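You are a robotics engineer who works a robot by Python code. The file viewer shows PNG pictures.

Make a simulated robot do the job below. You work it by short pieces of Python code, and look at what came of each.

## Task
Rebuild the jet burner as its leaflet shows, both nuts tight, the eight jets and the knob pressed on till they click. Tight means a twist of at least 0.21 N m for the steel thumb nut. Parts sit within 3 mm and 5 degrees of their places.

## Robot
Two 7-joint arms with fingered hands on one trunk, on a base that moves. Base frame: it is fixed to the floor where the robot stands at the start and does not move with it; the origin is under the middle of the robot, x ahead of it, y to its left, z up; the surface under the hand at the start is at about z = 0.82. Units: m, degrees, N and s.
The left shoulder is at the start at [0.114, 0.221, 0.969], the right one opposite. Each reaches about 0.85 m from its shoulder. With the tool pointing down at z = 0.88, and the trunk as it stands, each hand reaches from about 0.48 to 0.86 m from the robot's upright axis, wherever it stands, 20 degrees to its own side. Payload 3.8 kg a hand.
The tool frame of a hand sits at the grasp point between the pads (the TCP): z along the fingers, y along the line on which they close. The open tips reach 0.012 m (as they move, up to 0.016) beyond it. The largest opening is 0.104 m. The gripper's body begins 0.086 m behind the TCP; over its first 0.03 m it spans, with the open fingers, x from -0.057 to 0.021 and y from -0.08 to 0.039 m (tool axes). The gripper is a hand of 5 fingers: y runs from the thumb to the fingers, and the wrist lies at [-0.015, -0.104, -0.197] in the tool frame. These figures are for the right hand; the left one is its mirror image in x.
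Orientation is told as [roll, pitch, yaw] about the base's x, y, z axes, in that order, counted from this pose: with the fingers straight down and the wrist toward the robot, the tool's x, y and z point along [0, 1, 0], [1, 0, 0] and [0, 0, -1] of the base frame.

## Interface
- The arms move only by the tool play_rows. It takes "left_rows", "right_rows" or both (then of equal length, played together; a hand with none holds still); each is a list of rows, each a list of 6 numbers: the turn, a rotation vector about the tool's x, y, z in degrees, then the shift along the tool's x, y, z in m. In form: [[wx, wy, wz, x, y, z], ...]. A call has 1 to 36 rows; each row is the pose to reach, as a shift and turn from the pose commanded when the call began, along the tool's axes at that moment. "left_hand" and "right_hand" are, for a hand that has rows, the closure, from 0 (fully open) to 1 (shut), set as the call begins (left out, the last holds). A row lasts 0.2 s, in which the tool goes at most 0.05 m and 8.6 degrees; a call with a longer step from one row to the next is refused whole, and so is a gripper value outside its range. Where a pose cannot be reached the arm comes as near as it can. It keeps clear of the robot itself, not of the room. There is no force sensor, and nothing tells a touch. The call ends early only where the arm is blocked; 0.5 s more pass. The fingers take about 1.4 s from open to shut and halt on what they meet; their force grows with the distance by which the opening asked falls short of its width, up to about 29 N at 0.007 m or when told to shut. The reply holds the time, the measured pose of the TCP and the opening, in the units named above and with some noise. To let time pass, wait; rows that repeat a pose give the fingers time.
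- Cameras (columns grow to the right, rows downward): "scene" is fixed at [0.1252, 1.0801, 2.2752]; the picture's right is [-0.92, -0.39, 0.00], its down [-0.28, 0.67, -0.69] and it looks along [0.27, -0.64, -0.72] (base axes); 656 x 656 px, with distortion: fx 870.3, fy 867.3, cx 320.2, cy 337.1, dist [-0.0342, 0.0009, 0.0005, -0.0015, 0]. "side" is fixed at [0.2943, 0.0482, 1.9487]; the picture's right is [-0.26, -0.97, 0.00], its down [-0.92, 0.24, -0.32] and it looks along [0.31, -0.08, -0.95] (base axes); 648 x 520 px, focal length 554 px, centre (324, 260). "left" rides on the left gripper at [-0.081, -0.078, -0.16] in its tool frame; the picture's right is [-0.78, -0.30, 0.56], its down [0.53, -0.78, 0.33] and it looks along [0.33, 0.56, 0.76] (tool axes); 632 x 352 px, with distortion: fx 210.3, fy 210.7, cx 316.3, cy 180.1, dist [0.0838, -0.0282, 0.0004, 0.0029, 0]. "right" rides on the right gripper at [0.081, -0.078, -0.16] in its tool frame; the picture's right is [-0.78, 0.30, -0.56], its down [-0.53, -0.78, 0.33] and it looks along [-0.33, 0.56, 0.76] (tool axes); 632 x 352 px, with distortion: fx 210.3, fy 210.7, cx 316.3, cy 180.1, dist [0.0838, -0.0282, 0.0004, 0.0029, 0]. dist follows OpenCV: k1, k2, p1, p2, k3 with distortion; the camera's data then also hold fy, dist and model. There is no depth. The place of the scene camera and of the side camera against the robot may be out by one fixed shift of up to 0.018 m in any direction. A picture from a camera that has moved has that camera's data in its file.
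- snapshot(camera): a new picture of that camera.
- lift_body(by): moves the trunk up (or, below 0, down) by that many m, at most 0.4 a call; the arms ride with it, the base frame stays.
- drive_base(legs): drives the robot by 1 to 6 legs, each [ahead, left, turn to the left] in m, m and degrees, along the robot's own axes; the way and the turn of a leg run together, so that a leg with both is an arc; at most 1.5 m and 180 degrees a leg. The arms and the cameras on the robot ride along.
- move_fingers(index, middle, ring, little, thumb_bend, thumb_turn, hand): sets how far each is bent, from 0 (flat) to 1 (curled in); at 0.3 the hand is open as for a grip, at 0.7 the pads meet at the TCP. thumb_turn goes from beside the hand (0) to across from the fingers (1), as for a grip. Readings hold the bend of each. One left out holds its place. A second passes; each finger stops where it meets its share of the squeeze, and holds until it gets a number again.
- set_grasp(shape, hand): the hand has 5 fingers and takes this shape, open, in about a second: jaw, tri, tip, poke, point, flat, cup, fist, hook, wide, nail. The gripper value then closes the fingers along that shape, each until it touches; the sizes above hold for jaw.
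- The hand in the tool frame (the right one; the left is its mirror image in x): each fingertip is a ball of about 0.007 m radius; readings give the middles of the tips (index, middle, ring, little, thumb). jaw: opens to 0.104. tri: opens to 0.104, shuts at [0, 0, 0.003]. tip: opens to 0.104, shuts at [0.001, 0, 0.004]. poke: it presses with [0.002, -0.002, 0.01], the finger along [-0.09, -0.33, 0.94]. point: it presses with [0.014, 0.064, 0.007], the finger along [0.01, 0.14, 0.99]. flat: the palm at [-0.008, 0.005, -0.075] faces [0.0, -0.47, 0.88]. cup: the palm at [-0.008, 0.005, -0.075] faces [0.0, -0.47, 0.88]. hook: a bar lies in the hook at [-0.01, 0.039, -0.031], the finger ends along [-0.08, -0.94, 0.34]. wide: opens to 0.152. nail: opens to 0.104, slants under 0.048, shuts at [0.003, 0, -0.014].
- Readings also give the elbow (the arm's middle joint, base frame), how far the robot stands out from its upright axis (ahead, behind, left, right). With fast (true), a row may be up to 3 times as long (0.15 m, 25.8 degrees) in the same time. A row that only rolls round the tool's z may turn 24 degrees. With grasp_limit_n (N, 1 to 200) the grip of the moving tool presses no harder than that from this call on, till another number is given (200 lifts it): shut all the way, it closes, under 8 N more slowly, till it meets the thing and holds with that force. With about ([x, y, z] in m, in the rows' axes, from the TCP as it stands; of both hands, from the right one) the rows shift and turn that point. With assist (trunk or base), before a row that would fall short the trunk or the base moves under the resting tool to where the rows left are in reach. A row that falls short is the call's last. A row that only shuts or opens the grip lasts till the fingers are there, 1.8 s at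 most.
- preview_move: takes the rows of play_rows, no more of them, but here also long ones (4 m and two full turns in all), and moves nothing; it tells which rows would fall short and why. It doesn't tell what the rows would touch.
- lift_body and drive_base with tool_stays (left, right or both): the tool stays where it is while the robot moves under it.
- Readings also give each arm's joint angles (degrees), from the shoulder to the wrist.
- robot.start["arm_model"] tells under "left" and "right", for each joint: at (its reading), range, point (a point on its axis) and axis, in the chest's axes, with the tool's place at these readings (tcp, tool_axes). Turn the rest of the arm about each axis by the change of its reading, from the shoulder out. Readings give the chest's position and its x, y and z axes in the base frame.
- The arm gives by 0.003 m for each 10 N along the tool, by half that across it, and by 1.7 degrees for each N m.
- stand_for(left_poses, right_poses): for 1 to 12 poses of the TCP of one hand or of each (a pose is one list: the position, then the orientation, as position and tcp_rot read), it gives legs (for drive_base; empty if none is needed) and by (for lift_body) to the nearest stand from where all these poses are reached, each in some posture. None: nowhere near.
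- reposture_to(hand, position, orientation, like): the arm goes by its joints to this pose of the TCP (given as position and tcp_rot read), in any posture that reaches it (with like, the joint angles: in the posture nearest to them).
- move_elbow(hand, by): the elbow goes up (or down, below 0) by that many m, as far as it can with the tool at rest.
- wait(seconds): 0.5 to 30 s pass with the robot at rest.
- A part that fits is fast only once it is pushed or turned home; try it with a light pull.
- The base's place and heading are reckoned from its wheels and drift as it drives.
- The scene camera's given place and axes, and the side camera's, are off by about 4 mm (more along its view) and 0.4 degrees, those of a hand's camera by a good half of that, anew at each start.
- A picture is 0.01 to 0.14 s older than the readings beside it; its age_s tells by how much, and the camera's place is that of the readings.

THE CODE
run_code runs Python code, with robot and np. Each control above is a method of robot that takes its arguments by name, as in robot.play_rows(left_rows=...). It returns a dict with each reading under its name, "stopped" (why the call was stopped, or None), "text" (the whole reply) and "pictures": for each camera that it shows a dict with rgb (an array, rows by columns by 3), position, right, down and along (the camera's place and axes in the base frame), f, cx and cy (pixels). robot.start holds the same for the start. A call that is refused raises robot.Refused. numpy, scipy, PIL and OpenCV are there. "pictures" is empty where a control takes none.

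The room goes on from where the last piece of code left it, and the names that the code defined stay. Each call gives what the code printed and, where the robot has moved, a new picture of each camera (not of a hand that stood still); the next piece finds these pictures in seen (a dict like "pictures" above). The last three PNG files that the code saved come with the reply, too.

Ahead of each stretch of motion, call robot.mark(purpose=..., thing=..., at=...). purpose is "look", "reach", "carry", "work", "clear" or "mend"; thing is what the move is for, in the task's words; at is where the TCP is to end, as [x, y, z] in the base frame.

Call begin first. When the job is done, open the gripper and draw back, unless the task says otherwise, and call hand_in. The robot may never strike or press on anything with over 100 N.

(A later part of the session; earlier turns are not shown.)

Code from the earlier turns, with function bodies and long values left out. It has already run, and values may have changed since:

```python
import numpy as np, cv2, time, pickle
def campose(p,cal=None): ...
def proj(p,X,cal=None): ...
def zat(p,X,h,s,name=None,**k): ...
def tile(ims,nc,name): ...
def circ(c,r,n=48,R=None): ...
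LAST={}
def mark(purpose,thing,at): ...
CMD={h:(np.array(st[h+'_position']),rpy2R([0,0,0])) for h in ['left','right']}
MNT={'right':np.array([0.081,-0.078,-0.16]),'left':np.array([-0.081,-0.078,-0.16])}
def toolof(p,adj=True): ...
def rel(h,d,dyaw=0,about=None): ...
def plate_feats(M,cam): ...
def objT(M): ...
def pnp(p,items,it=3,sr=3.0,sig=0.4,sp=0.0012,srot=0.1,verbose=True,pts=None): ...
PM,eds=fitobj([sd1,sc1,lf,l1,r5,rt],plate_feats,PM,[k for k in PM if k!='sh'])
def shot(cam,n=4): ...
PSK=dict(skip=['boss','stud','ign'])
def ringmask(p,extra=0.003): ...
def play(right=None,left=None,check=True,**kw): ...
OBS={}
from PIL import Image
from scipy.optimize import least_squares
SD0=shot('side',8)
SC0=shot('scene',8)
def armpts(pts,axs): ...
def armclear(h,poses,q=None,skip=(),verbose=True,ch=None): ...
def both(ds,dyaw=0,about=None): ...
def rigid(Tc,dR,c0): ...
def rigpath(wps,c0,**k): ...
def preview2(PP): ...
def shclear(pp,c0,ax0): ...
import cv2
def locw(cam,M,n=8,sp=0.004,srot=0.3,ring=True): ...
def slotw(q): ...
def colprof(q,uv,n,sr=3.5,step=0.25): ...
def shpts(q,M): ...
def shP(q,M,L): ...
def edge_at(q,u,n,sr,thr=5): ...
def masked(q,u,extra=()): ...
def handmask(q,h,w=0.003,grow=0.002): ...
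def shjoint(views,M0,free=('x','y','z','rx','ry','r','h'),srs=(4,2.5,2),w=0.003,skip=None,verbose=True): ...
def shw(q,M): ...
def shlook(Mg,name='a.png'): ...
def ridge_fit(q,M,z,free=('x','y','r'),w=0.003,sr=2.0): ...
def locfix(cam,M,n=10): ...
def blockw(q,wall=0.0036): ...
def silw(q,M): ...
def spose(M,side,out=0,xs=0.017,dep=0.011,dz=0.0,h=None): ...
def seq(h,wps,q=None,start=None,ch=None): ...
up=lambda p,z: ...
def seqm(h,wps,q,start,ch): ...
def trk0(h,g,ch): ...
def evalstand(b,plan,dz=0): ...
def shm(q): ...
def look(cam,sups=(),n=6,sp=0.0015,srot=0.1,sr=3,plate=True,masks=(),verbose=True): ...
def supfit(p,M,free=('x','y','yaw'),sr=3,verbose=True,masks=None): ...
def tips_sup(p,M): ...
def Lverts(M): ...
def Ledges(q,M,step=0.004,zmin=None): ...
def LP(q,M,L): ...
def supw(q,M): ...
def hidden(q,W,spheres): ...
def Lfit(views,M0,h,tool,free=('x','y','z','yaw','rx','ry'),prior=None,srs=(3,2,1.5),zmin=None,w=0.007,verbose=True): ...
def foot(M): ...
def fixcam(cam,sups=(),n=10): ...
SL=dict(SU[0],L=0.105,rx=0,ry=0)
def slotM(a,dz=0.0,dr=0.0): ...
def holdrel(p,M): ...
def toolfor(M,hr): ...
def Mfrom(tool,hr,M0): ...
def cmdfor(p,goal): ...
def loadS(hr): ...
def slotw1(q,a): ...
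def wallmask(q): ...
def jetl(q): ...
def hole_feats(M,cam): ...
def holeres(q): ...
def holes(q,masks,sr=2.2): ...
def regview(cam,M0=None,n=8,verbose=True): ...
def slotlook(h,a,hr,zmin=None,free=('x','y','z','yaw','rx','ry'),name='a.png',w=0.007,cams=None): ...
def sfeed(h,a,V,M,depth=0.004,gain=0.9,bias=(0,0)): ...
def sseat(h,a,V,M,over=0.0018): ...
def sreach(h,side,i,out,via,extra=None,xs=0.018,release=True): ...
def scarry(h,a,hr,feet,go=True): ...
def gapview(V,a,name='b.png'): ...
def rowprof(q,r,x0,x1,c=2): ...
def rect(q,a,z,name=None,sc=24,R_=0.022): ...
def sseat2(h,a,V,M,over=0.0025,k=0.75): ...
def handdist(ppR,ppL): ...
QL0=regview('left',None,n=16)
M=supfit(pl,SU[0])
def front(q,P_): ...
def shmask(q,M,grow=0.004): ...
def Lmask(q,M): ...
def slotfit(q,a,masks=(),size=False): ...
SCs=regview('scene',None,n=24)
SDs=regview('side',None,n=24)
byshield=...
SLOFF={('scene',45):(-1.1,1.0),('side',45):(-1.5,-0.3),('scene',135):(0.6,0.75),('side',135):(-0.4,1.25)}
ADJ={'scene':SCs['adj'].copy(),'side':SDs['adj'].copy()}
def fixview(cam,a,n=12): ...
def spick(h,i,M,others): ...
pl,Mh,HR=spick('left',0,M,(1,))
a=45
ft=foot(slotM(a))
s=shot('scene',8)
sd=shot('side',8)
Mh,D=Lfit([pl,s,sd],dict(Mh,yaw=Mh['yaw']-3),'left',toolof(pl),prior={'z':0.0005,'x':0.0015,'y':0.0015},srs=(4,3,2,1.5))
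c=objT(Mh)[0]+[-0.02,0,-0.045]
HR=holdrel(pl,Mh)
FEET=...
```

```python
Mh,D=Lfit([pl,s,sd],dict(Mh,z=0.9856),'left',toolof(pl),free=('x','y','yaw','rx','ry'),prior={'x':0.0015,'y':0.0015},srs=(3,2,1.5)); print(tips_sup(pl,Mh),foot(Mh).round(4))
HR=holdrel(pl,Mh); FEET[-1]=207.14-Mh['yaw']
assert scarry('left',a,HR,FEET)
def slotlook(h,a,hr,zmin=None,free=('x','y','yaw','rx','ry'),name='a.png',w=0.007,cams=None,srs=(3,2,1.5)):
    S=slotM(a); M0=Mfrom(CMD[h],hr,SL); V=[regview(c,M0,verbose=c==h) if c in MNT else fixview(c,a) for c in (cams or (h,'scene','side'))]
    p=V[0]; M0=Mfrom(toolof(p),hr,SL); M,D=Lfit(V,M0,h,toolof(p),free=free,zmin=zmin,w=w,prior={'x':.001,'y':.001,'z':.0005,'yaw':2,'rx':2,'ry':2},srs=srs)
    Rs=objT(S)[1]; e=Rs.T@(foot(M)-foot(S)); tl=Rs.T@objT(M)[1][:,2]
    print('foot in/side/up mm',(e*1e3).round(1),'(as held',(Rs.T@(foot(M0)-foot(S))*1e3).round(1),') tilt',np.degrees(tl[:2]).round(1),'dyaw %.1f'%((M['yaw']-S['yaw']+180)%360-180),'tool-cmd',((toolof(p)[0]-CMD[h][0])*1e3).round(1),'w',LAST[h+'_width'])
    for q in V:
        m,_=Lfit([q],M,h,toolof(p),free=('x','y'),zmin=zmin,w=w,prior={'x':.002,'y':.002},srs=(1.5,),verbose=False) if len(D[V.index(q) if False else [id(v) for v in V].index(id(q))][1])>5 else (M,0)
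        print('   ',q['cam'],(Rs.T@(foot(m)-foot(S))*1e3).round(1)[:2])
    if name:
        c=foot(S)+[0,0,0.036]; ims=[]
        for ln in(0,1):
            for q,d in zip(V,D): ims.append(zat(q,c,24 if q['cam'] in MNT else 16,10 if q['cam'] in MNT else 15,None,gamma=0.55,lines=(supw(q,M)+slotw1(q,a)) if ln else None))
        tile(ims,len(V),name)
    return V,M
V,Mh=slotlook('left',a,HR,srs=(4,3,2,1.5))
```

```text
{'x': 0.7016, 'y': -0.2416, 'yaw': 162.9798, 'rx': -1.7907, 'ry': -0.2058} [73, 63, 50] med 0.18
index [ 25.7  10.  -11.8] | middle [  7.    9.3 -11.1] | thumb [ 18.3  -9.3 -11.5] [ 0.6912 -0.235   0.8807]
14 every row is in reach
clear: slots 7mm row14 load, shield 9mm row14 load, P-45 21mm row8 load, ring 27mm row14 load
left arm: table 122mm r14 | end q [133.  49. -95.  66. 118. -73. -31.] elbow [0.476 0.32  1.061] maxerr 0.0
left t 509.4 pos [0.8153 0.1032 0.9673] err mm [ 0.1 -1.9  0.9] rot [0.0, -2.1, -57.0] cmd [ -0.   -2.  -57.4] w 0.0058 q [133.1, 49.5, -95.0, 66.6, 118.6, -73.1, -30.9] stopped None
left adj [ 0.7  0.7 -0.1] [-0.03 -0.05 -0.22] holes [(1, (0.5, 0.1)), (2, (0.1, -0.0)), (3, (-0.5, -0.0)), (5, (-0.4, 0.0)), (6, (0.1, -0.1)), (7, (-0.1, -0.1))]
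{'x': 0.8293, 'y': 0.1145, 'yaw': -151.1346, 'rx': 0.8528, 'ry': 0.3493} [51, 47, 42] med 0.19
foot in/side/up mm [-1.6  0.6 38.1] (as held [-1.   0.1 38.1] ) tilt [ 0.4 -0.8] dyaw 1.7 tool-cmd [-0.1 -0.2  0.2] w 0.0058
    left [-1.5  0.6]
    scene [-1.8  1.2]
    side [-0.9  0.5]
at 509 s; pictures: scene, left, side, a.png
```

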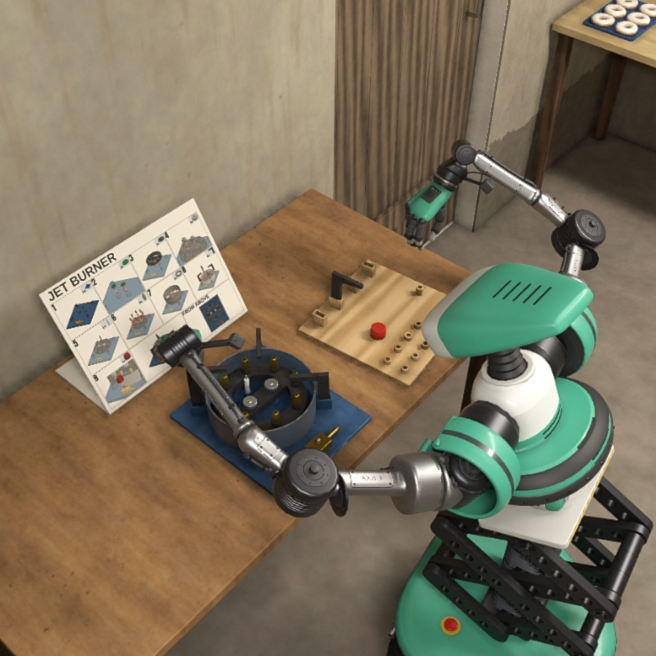

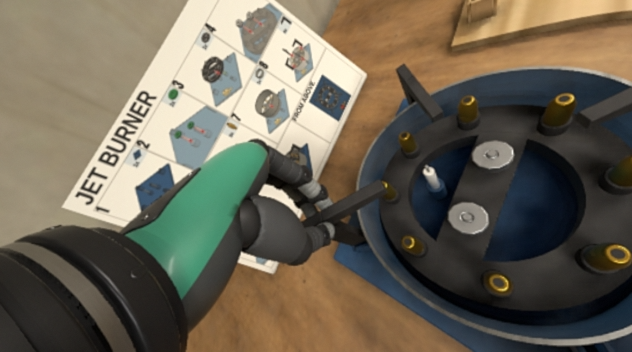

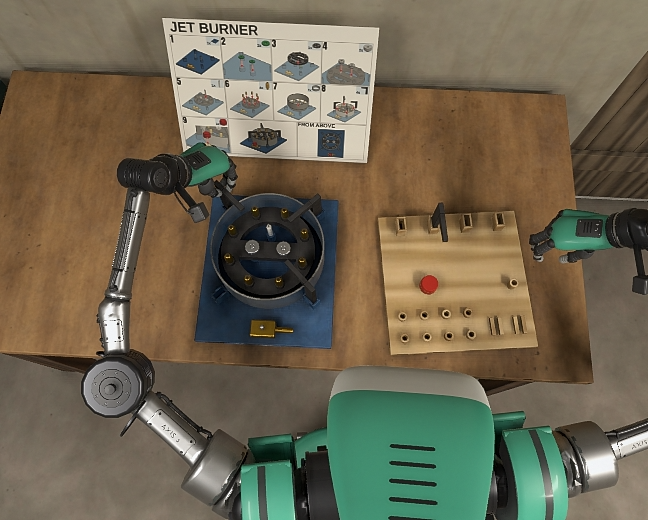

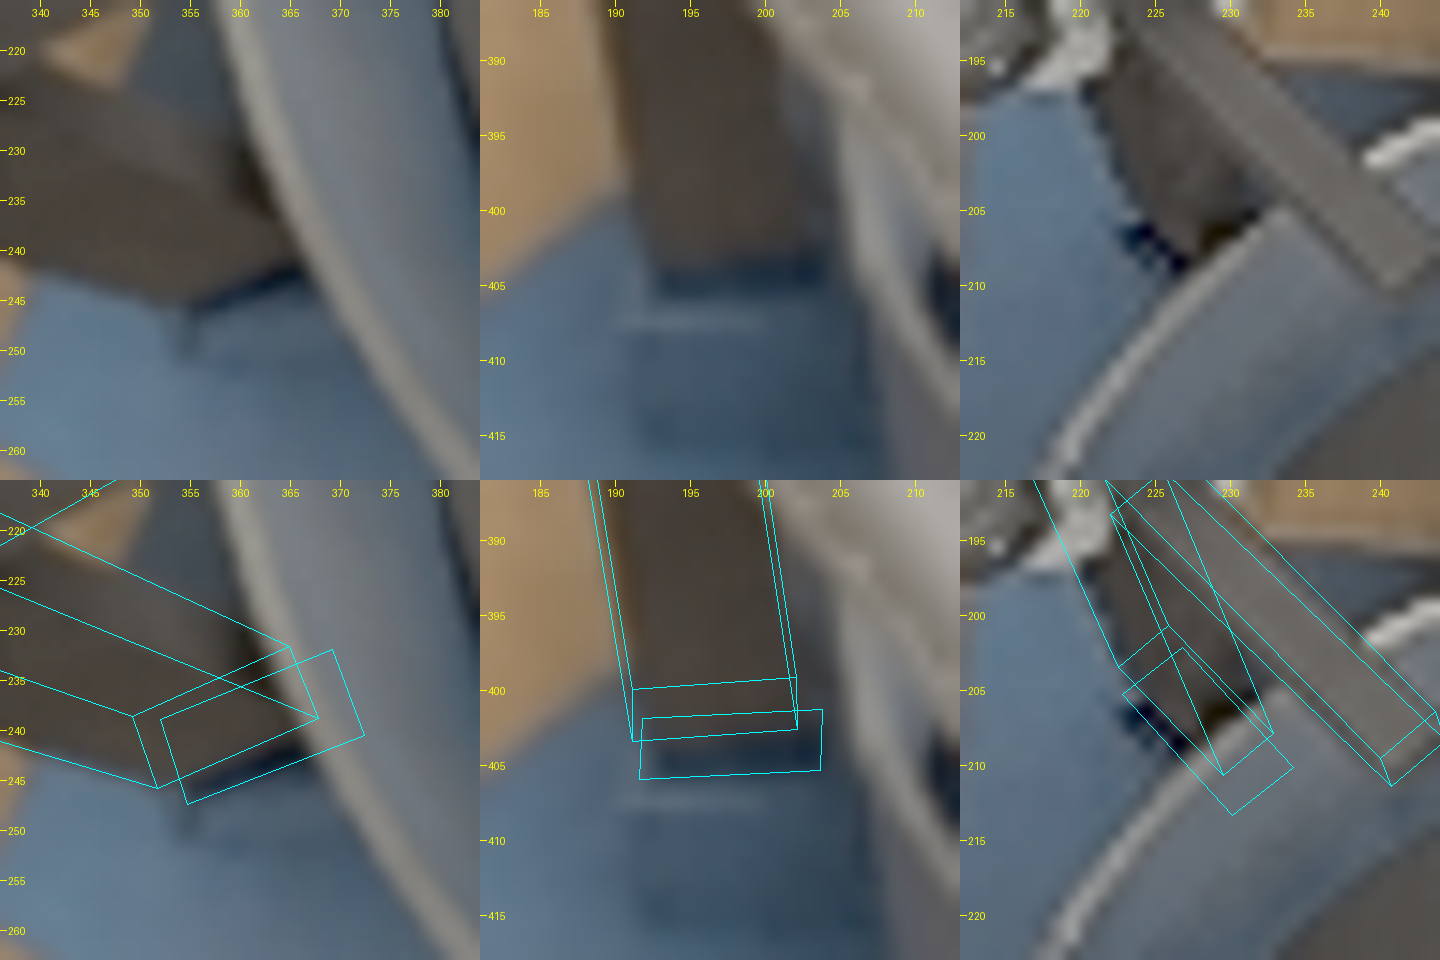

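```python
HR=holdrel(V[0],Mh)
g=cmdfor(V[0],toolfor(slotM(a,0.0337),HR))
play(left=[up(g,0.002),g],quiet=True)
V,Mh=slotlook('left',a,HR,zmin=0.868)
```

```text
left adj [-1.1  0.8  0.8] [-0.05  0.01 -0.1 ] holes [(1, (0.5, 0.2)), (2, (0.0, -0.2)), (3, (-0.4, 0.0)), (5, (-0.0, 0.0)), (6, (0.2, -0.2)), (7, (-0.1, 0.0))]
{'x': 0.8302, 'y': 0.1136, 'yaw': -152.7422, 'rx': -0.6768, 'ry': -0.2603} [44, 43, 41] med 0.22
foot in/side/up mm [-0.8 -1.4 33.4] (as held [-0.6 -0.7 33.4] ) tilt [-0.3  0.7] dyaw 0.1 tool-cmd [ 0.6  0.5 -0.1] w 0.0058
    left [-0.6 -1.5]
    scene [-1.  -0.8]
    side [-0.3 -1.3]
at 510 s; pictures: scene, left, side, a.png
```

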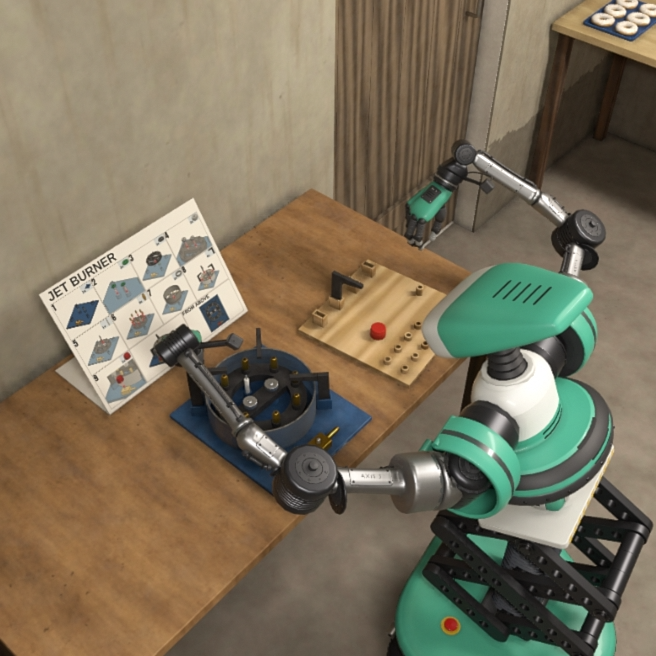

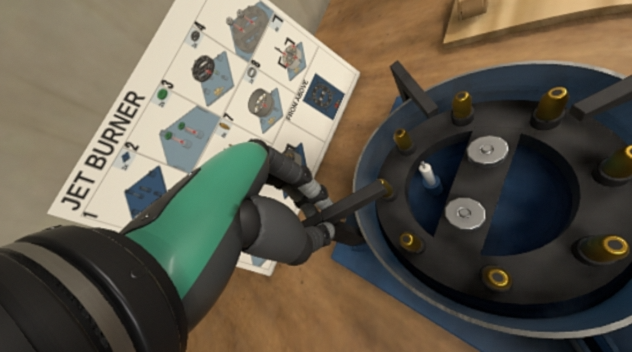

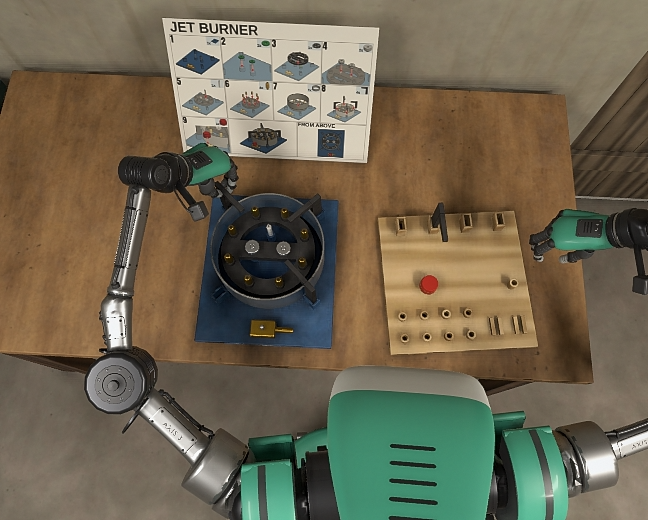

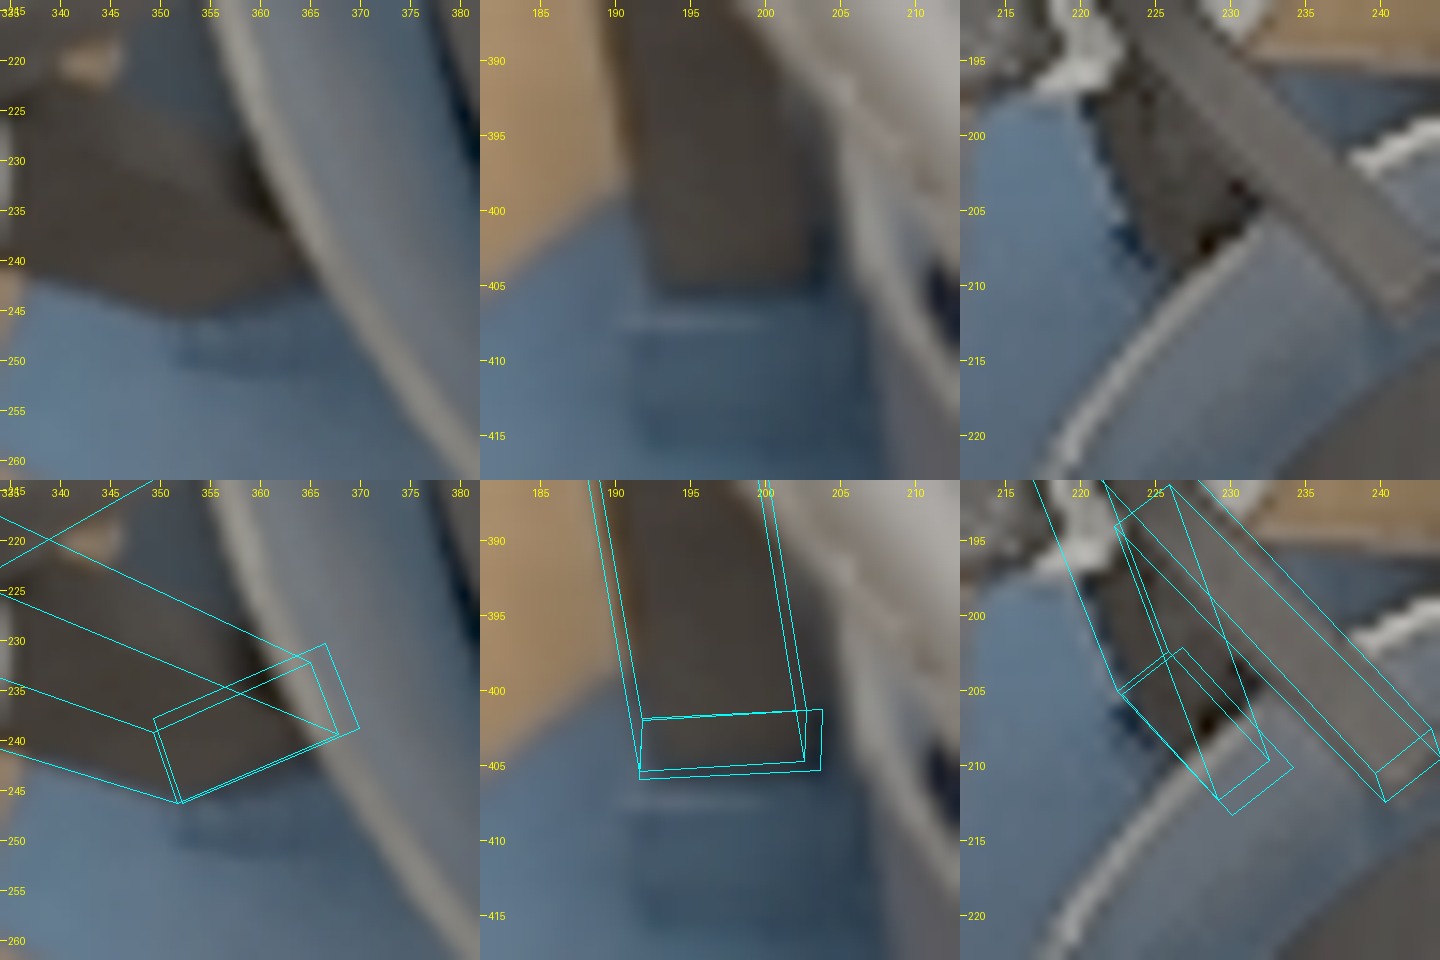

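```python
HR=holdrel(V[0],Mh); mark('work','pot support',toolfor(slotM(a),HR)[0])
sfeed('left',a,V,Mh,depth=0.003,gain=0.9)
V,Mh=slotlook('left',a,HR,zmin=0.868)
```

```text
left adj [-0.8  1.6  1. ] [-0.12 -0.   -0.1 ] holes [(1, (0.5, 0.2)), (2, (-0.0, -0.2)), (5, (-0.2, 0.0)), (6, (0.1, -0.0)), (7, (0.0, -0.1))]
{'x': 0.8294, 'y': 0.1121, 'yaw': -152.5504, 'rx': -1.0933, 'ry': -0.1631} [43, 44, 39] med 0.22
foot in/side/up mm [ 0.5 -1.  30.3] (as held [ 0.6 -0.4 30.3] ) tilt [-0.2  1.1] dyaw 0.3 tool-cmd [-0.2  0.4  2.2] w 0.0056
    left [ 0.4 -1.1]
    scene [ 0.3 -0.4]
    side [ 1.1 -1.2]
at 511 s; pictures: scene, side, a.png
```

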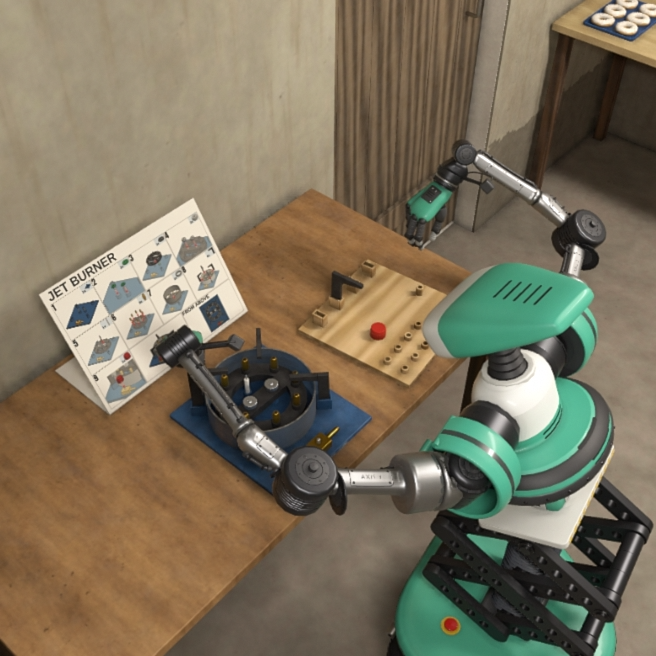

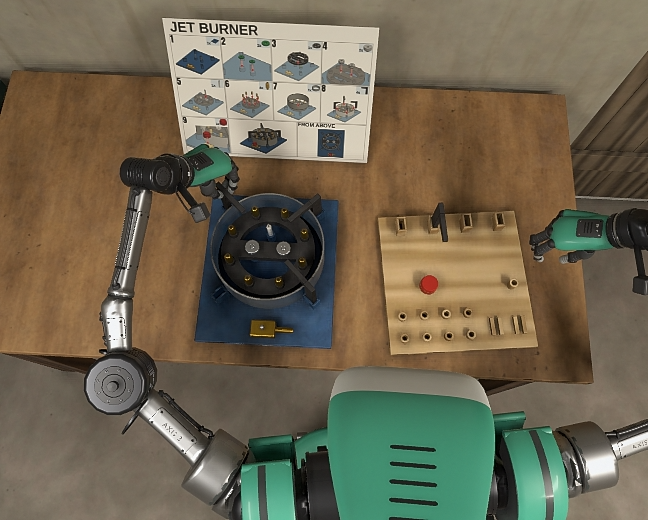

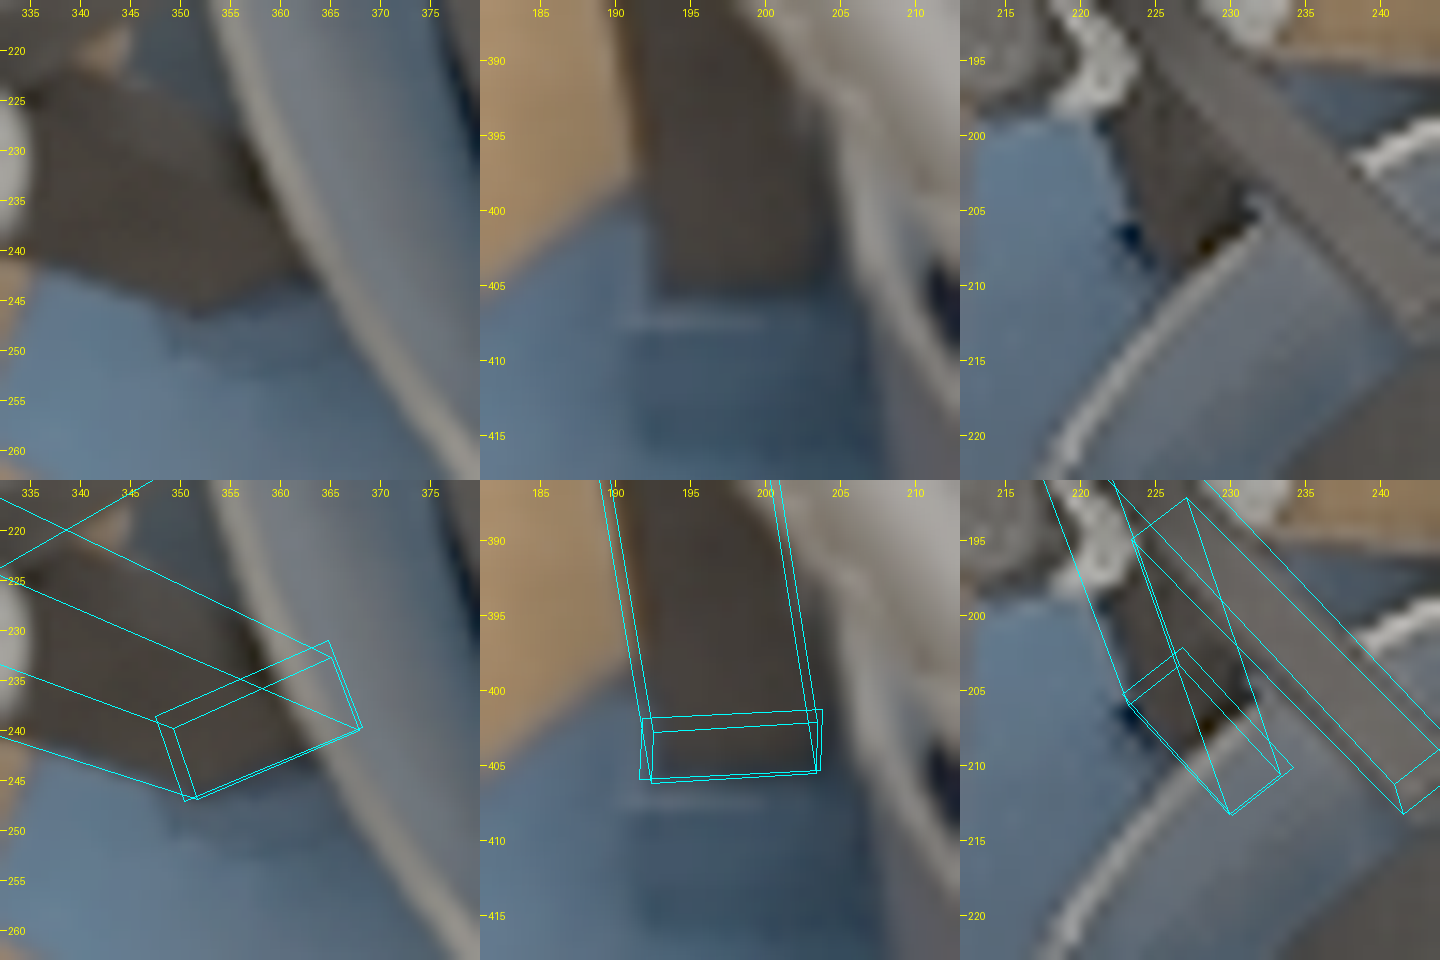

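```python
HR=holdrel(V[0],Mh); Rs=objT(slotM(a))[1]; d=Rs@[-0.0004,0.0010,0]
mark('mend','pot support',toolfor(slotM(a),HR)[0])
play(left=[rel('left',[0,0,0.0025]),rel('left',d*0.7+[0,0,0.0032]),rel('left',d+[0,0,0.003]),rel('left',d+[0,0,0.0012]),rel('left',d+[0,0,-0.0008])],quiet=True)
V,Mh=slotlook('left',a,HR,zmin=0.868)
```

```text
left adj [ 0.3  0.7 -0.3] [-0.13 -0.05 -0.12] holes [(1, (0.5, 0.1)), (2, (-0.0, -0.2)), (6, (-0.1, 0.0)), (7, (-0.0, -0.1))]
{'x': 0.8301, 'y': 0.1105, 'yaw': -152.57, 'rx': -1.3626, 'ry': 0.2234} [43, 44, 37] med 0.17
foot in/side/up mm [-0.2  0.2 30.2] (as held [ 0.2  0.5 30.2] ) tilt [0.2 1.4] dyaw 0.3 tool-cmd [-0.2 -0.2  2.9] w 0.0056
    left [-0.1  0.1]
    scene [-0.5  1. ]
    side [0.1 0. ]
at 513 s; pictures: scene, side, a.png
```

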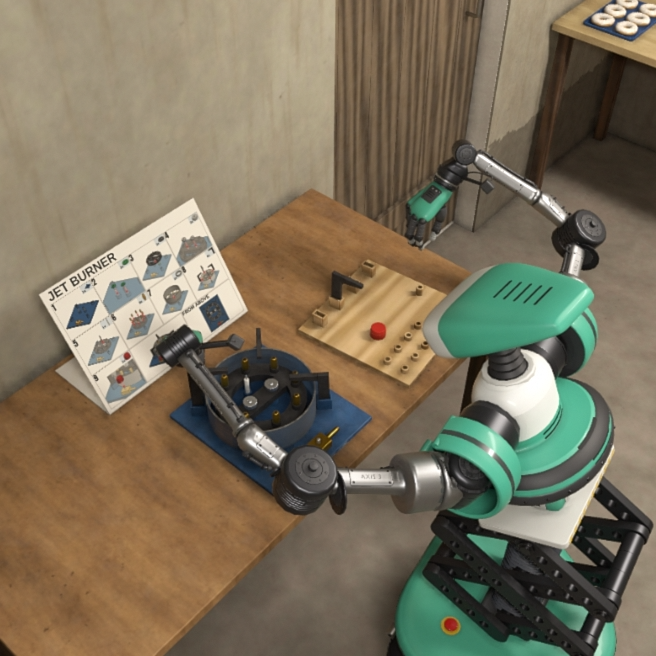

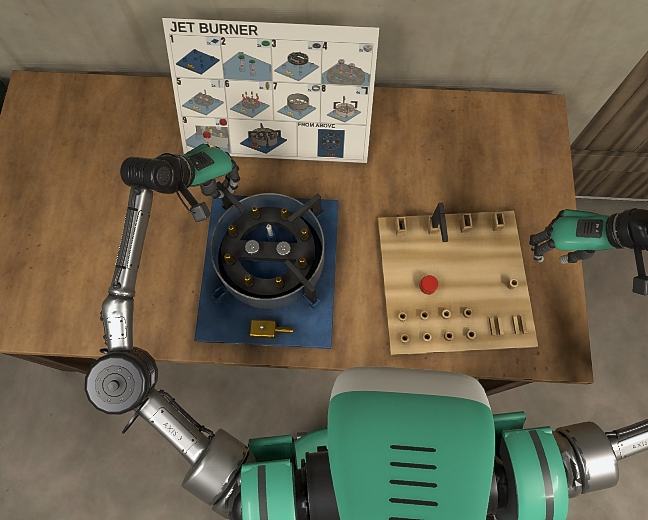

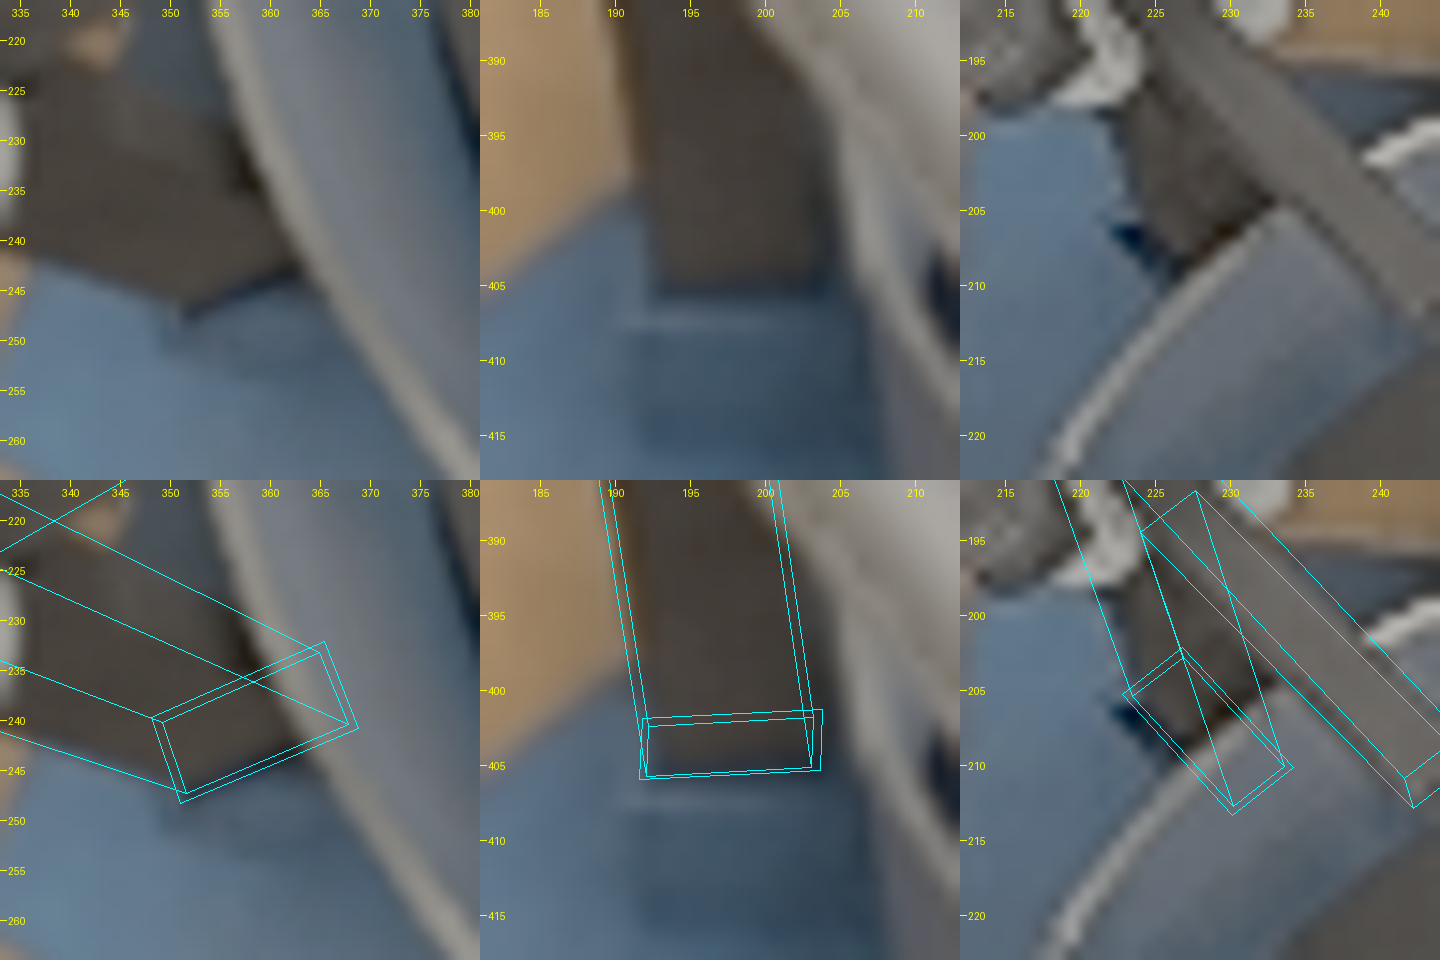

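```python
s=fixview('scene',a,32); sd=fixview('side',a,32); pl=regview('left',Mh,n=32)
print('cols     ',np.arange(187,209))
for r in(401,402,403,404,405,406,407): print('empty',r,rowprof(SCs,r,187,209))
for r in(392,396,399,401,402,403,404,405,406,407): print('now  ',r,rowprof(s,r,187,209))
def rect(q,a,z,name=None,sc=24,R_=0.022,top=110):
    xs=np.arange(-R_,R_,0.001/sc); ys=np.arange(-0.014,0.014,0.001/sc); XX,YY=np.meshgrid(xs,ys); S=slotM(a); Rs=objT(S)[1]; c=foot(S)+[0,0,z]
    W=c+np.c_[XX.ravel(),-YY.ravel(),0*XX.ravel()]@Rs.T; u=np.array(proj(q,W)); im=np.asarray(q['f32'],'float32')
    o=cv2.remap(im,u[:,0].reshape(XX.shape).astype('float32'),u[:,1].reshape(XX.shape).astype('float32'),cv2.INTER_CUBIC); o=(np.clip(o/top,0,1)**0.7*255).astype('uint8').copy()
    for sx in(-1,1):
        for sy in(-1,1): cv2.drawMarker(o,(int((sx*PM['ql']/2+R_)*1e3*sc),int((sy*PM['qw']/2+0.014)*1e3*sc)),(0,255,255),cv2.MARKER_CROSS,14,1)
    return Image.fromarray(o)
e1=dict(SCs,adj=s['adj']); e2=dict(SDs,adj=sd['adj'])
tile([rect(q,a,PM['qh'],sc=13) for q in(pl,s,sd,pl,e1,e2)],3,'a.png')
```

```text
left adj [ 0.2  0.8 -0.3] [-0.15 -0.06 -0.13] holes [(1, (0.4, 0.0)), (2, (-0.1, -0.2)), (6, (-0.1, 0.1)), (7, (0.0, -0.1))]
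cols      [187 188 189 190 191 192 193 194 195 196 197 198 199 200 201 202 203 204 205 206 207 208]
empty 401 [56 58 64 73 78 72 74 75 77 79 77 76 72 68 63 59 51 41 51 95 99 75]
empty 402 [ 63  64  67  76  79  63  57  55  54  53  51  52  50  49  46  42  40  39  46  84 101  81]
empty 403 [ 68  67  67  78  79  56  44  44  45  45  44  44  44  43  42  38  37  39  42  73 100  88]
empty 404 [70 66 65 78 81 56 42 44 45 45 46 45 44 43 42 39 38 42 38 58 81 94]
empty 405 [71 66 65 80 82 58 46 47 49 50 51 49 48 49 49 49 48 46 38 42 67 95]
empty 406 [71 66 66 82 84 70 68 70 70 70 68 65 63 62 62 64 59 51 41 33 56 81]
empty 407 [71 67 69 85 89 83 83 84 83 82 79 78 73 65 64 65 55 47 41 32 52 69]
now   392 [43 44 47 24 12 15 16 16 16 15 16 16 16 16 16 20 38 57 69 61 59 62]
now   396 [42 43 45 43 18 15 19 19 18 17 17 17 16 16 15 16 18 30 69 75 68 68]
now   399 [49 47 44 39 29 22 20 20 19 19 18 17 16 15 16 14 11 18 48 83 81 72]
now   401 [54 55 57 57 49 29 22 20 19 18 18 18 17 15 15 15 14 16 38 82 85 73]
now   402 [60 61 61 61 53 31 23 21 20 19 18 17 16 15 14 16 15 16 35 76 85 74]
now   403 [66 64 63 62 57 35 24 21 20 19 18 17 16 14 14 16 14 18 32 66 79 74]
now   404 [67 64 62 63 58 37 24 22 20 19 19 17 17 16 14 15 15 20 28 52 64 74]
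now   405 [67 64 62 64 61 39 27 26 24 24 24 23 22 23 20 20 20 24 27 38 53 74]
now   406 [67 63 63 66 64 50 48 46 44 42 41 39 37 37 35 33 30 29 28 28 46 64]
now   407 [67 64 65 68 69 63 64 63 59 57 55 55 52 48 43 40 36 34 31 27 42 56]
at 513 s; pictures: a.png
```

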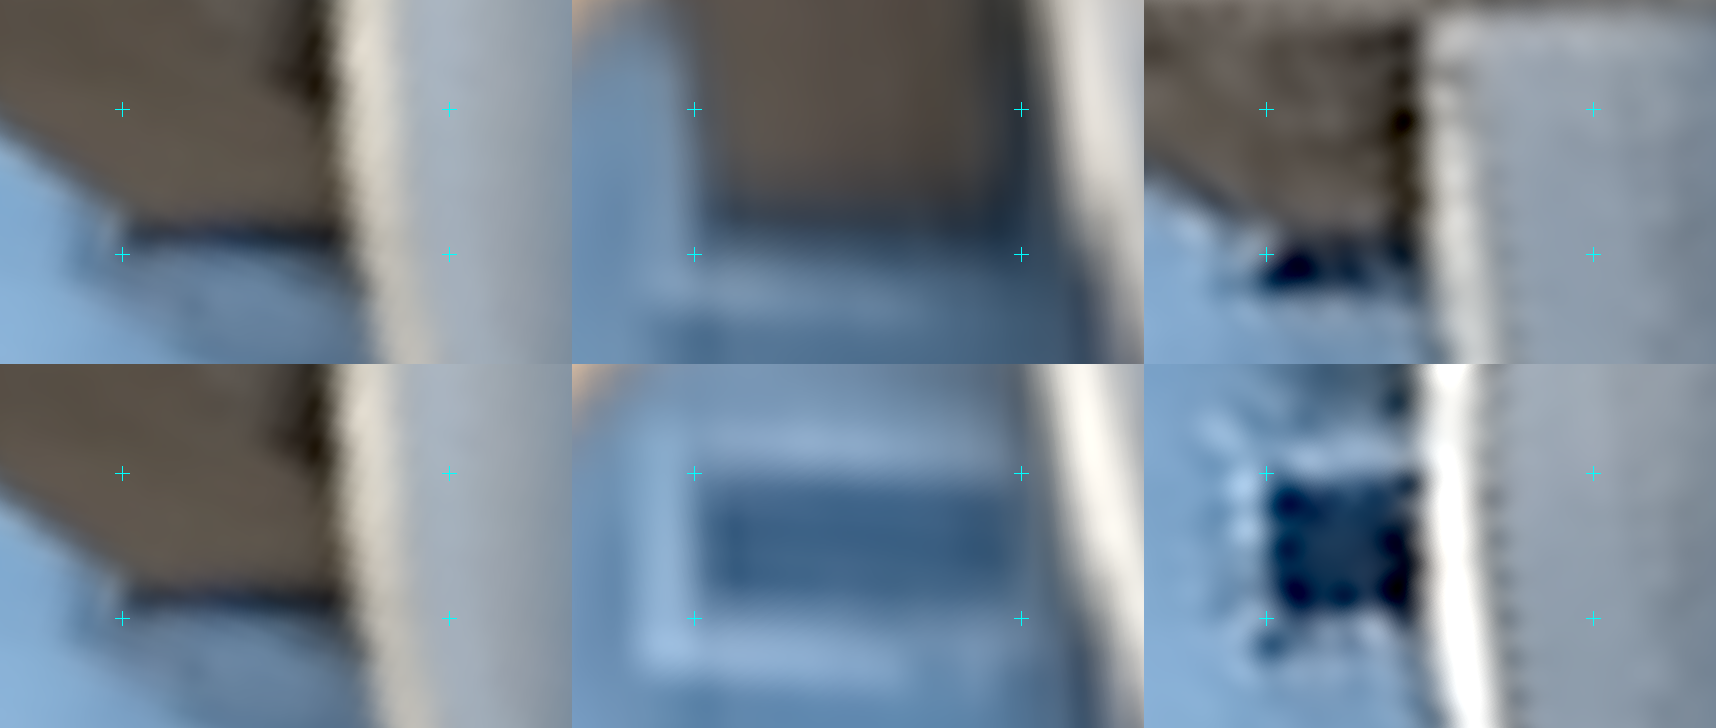

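```python
HR=holdrel(V[0],Mh); d=Rs@[0.0002,-0.00065,0]
play(left=[rel('left',[0,0,0.0028]),rel('left',d+[0,0,0.0037]),rel('left',d+[0,0,0.0033]),rel('left',d+[0,0,0.0018]),rel('left',d+[0,0,0.0003])],quiet=True)
V,Mh=slotlook('left',a,HR,zmin=0.868)
```

```text
left adj [0.4 1.7 0.1] [-0.08 -0.03 -0.22] holes [(1, (0.4, 0.1)), (2, (-0.1, -0.0)), (5, (-0.3, 0.0)), (6, (0.0, -0.0)), (7, (0.1, -0.1))]
{'x': 0.8292, 'y': 0.1109, 'yaw': -150.4324, 'rx': -1.305, 'ry': 0.6897} [41, 44, 40] med 0.20
foot in/side/up mm [-0.3 -0.1 30.1] (as held [ 0.5 -0.4 30.2] ) tilt [0.6 1.3] dyaw 2.4 tool-cmd [-0.7 -0.4  2.7] w 0.0058
    left [-0.2 -0.2]
    scene [-0.5  0.8]
    side [-0.3  0. ]
at 514 s; pictures: scene, side, a.png
```

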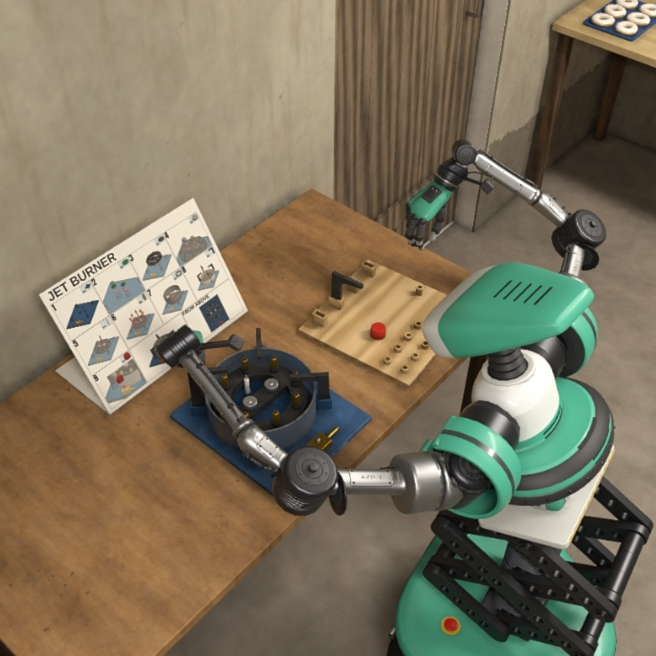

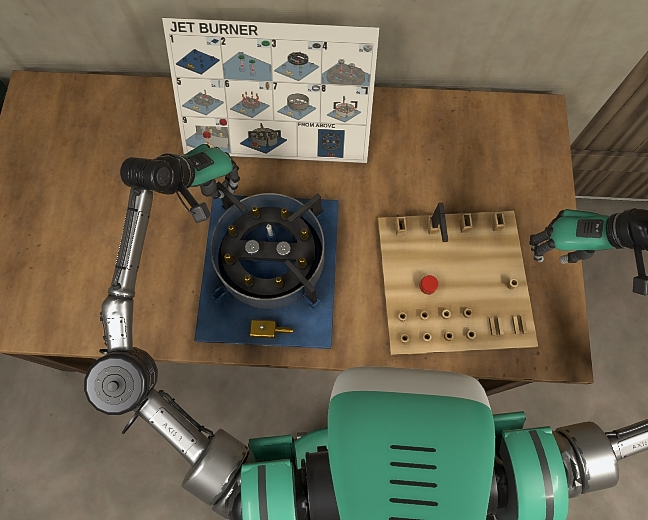

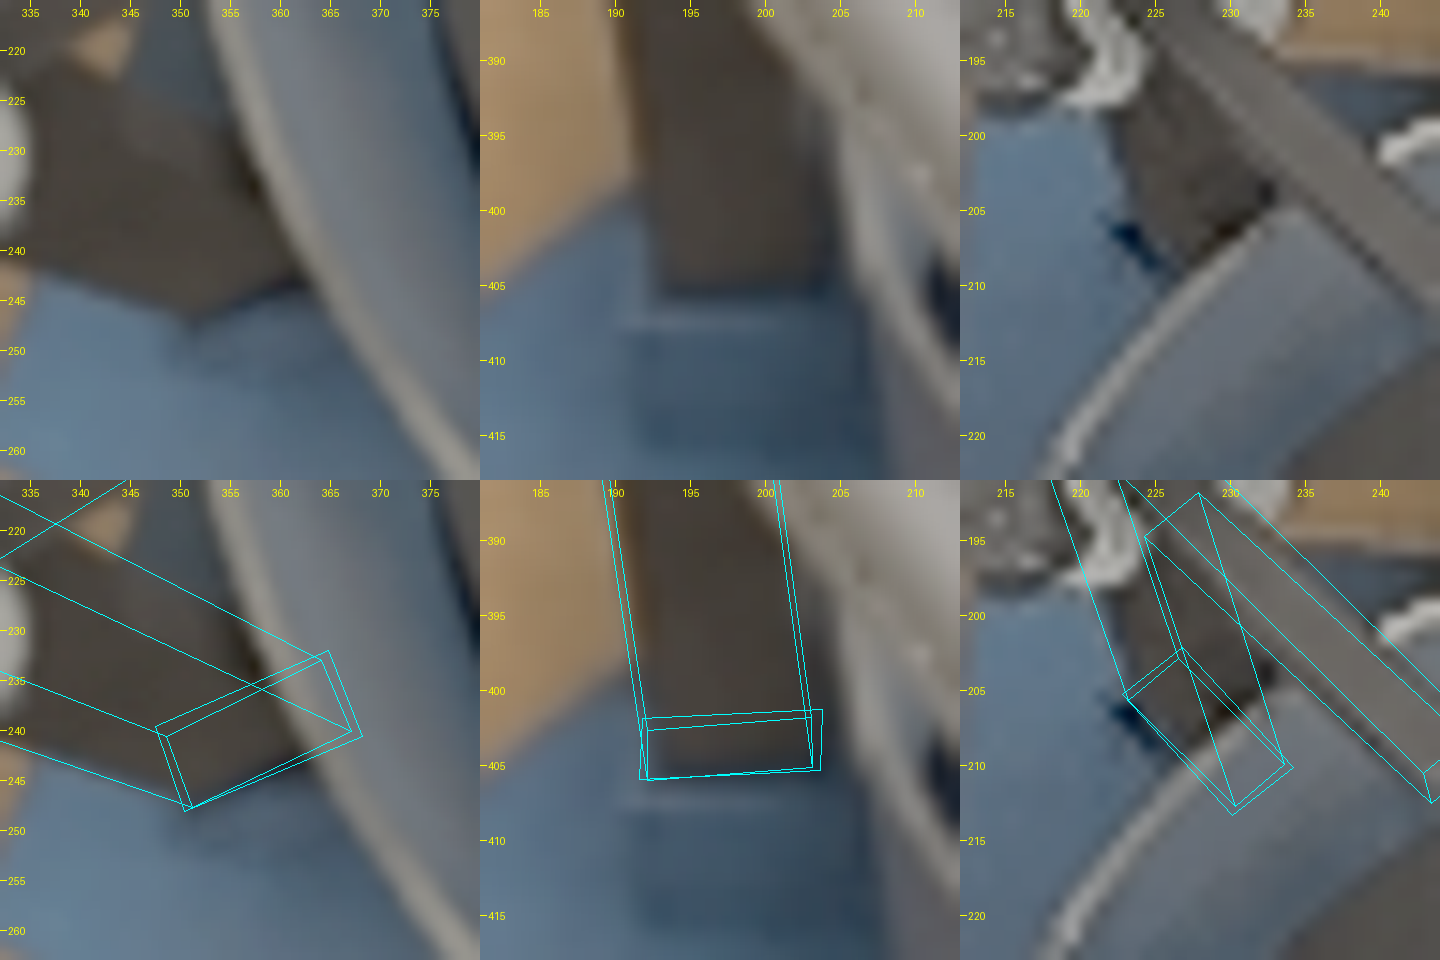

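```python
HR=holdrel(V[0],Mh); ab=foot(Mh)+(CMD['left'][0]-toolof(V[0])[0]); d=Rs@[0.0003,-0.0002,0]
play(left=[rel('left',[0,0,0.003]),rel('left',d+[0,0,0.0036],-2.2,about=ab)],quiet=True)
V,Mh=slotlook('left',a,HR,zmin=0.868,name=None); print(LAST['left_fingertips'])
tile([rect(q,a,PM['qh'],sc=13) for q in V],3,'a.png')
```

```text
left adj [-0.1  1.4 -0.8] [-0.09  0.01 -0.17] holes [(1, (0.6, -0.0)), (2, (-0.0, -0.0)), (5, (-0.6, 0.2)), (6, (0.1, -0.0)), (7, (-0.2, -0.2))]
{'x': 0.8294, 'y': 0.1111, 'yaw': -152.6647, 'rx': -0.743, 'ry': 0.4433} [41, 43, 36] med 0.19
foot in/side/up mm [-0.3  0.4 30.7] (as held [-0.8 -0.4 30.7] ) tilt [0.4 0.7] dyaw 0.2 tool-cmd [ 0.3 -0.2 -0.3] w 0.0049
    left [-0.1  0.4]
    scene [-0.6  1. ]
    side [0.3 0.1]
[[-0.0086, 0.0089, 0.005], [0.0096, 0.0086, 0.0039], [0.0253, -0.0036, -0.0648], [0.0367, -0.0053, -0.0699], [0.0003, -0.0118, 0.003]]
at 515 s; pictures: scene, side, a.png
```

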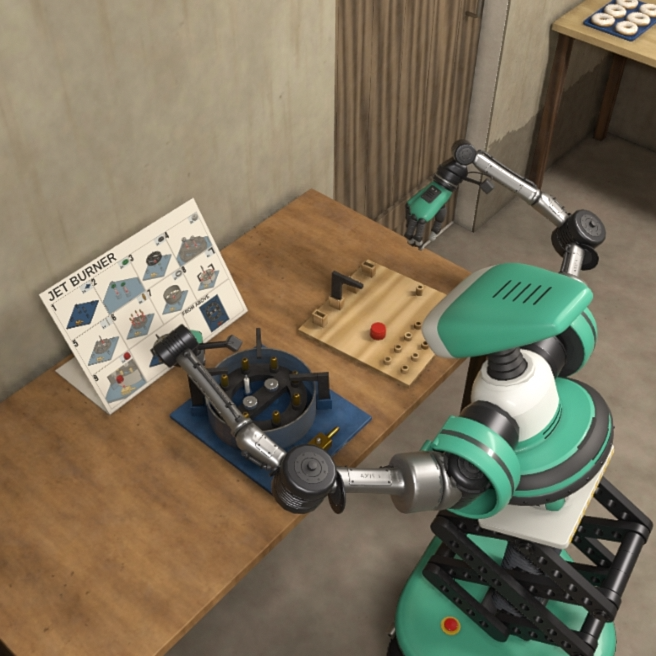

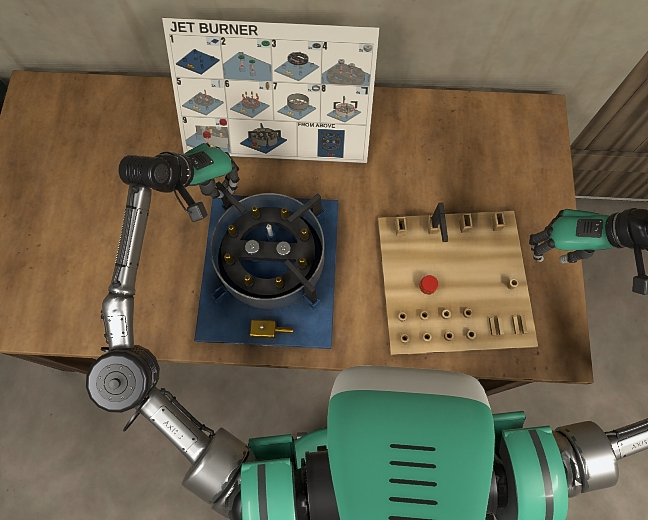

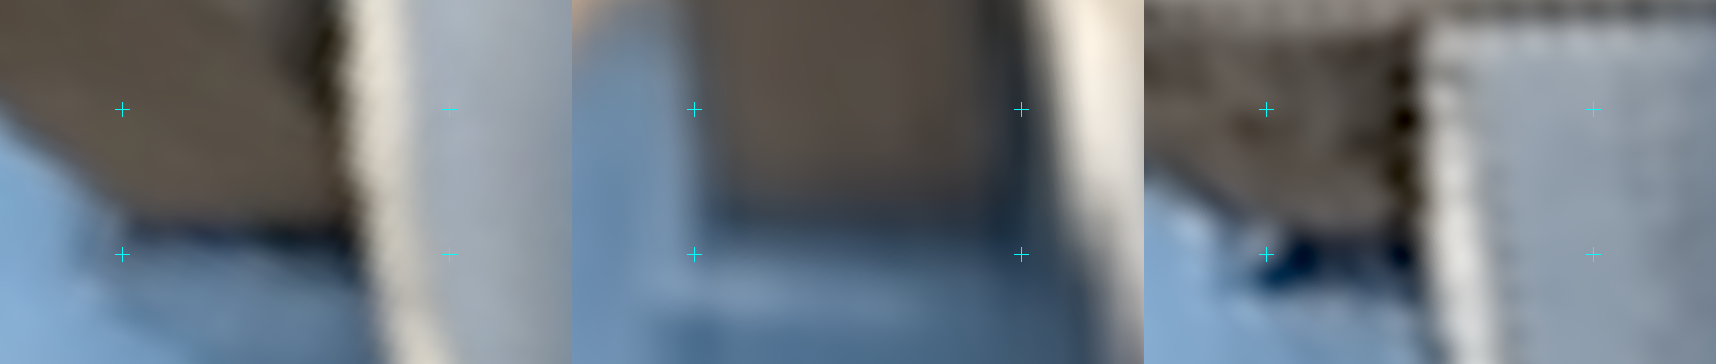

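```python
HR=holdrel(V[0],Mh); d=Rs@[0.0005,-0.00075,0]
play(left=[rel('left',d),rel('left',d+[0,0,-0.0008]),rel('left',d+[0,0,-0.0018]),rel('left',d+[0,0,-0.0028])],quiet=True)
V,Mh=slotlook('left',a,HR,zmin=0.868,name=None); print(LAST['left_fingertips'])
tile([rect(q,a,PM['qh'],sc=13) for q in V],3,'a.png')
```

```text
left adj [-0.3  1.7 -0.2] [-0.09 -0.01 -0.16] holes [(1, (0.2, 0.0)), (2, (-0.0, 0.0)), (3, (-0.8, -0.1)), (5, (-0.0, 0.0)), (6, (0.2, -0.0)), (7, (-0.2, -0.0))]
{'x': 0.8289, 'y': 0.1116, 'yaw': -152.6802, 'rx': -1.6511, 'ry': 1.8778} [38, 43, 41] med 0.22
foot in/side/up mm [-2.7 -1.9 29.6] (as held [ 0.2 -0.3 29.8] ) tilt [1.9 1.7] dyaw 0.2 tool-cmd [0.1 0.  1.5] w 0.0057
    left [-2.6 -2. ]
    scene [-2.9 -0.9]
    side [-2.5 -2. ]
[[-0.0088, 0.0079, 0.0042], [0.0085, 0.008, 0.0033], [0.0253, -0.0036, -0.0648], [0.0367, -0.0053, -0.0699], [0.0003, -0.0111, 0.004]]
at 516 s; pictures: scene, side, a.png
```

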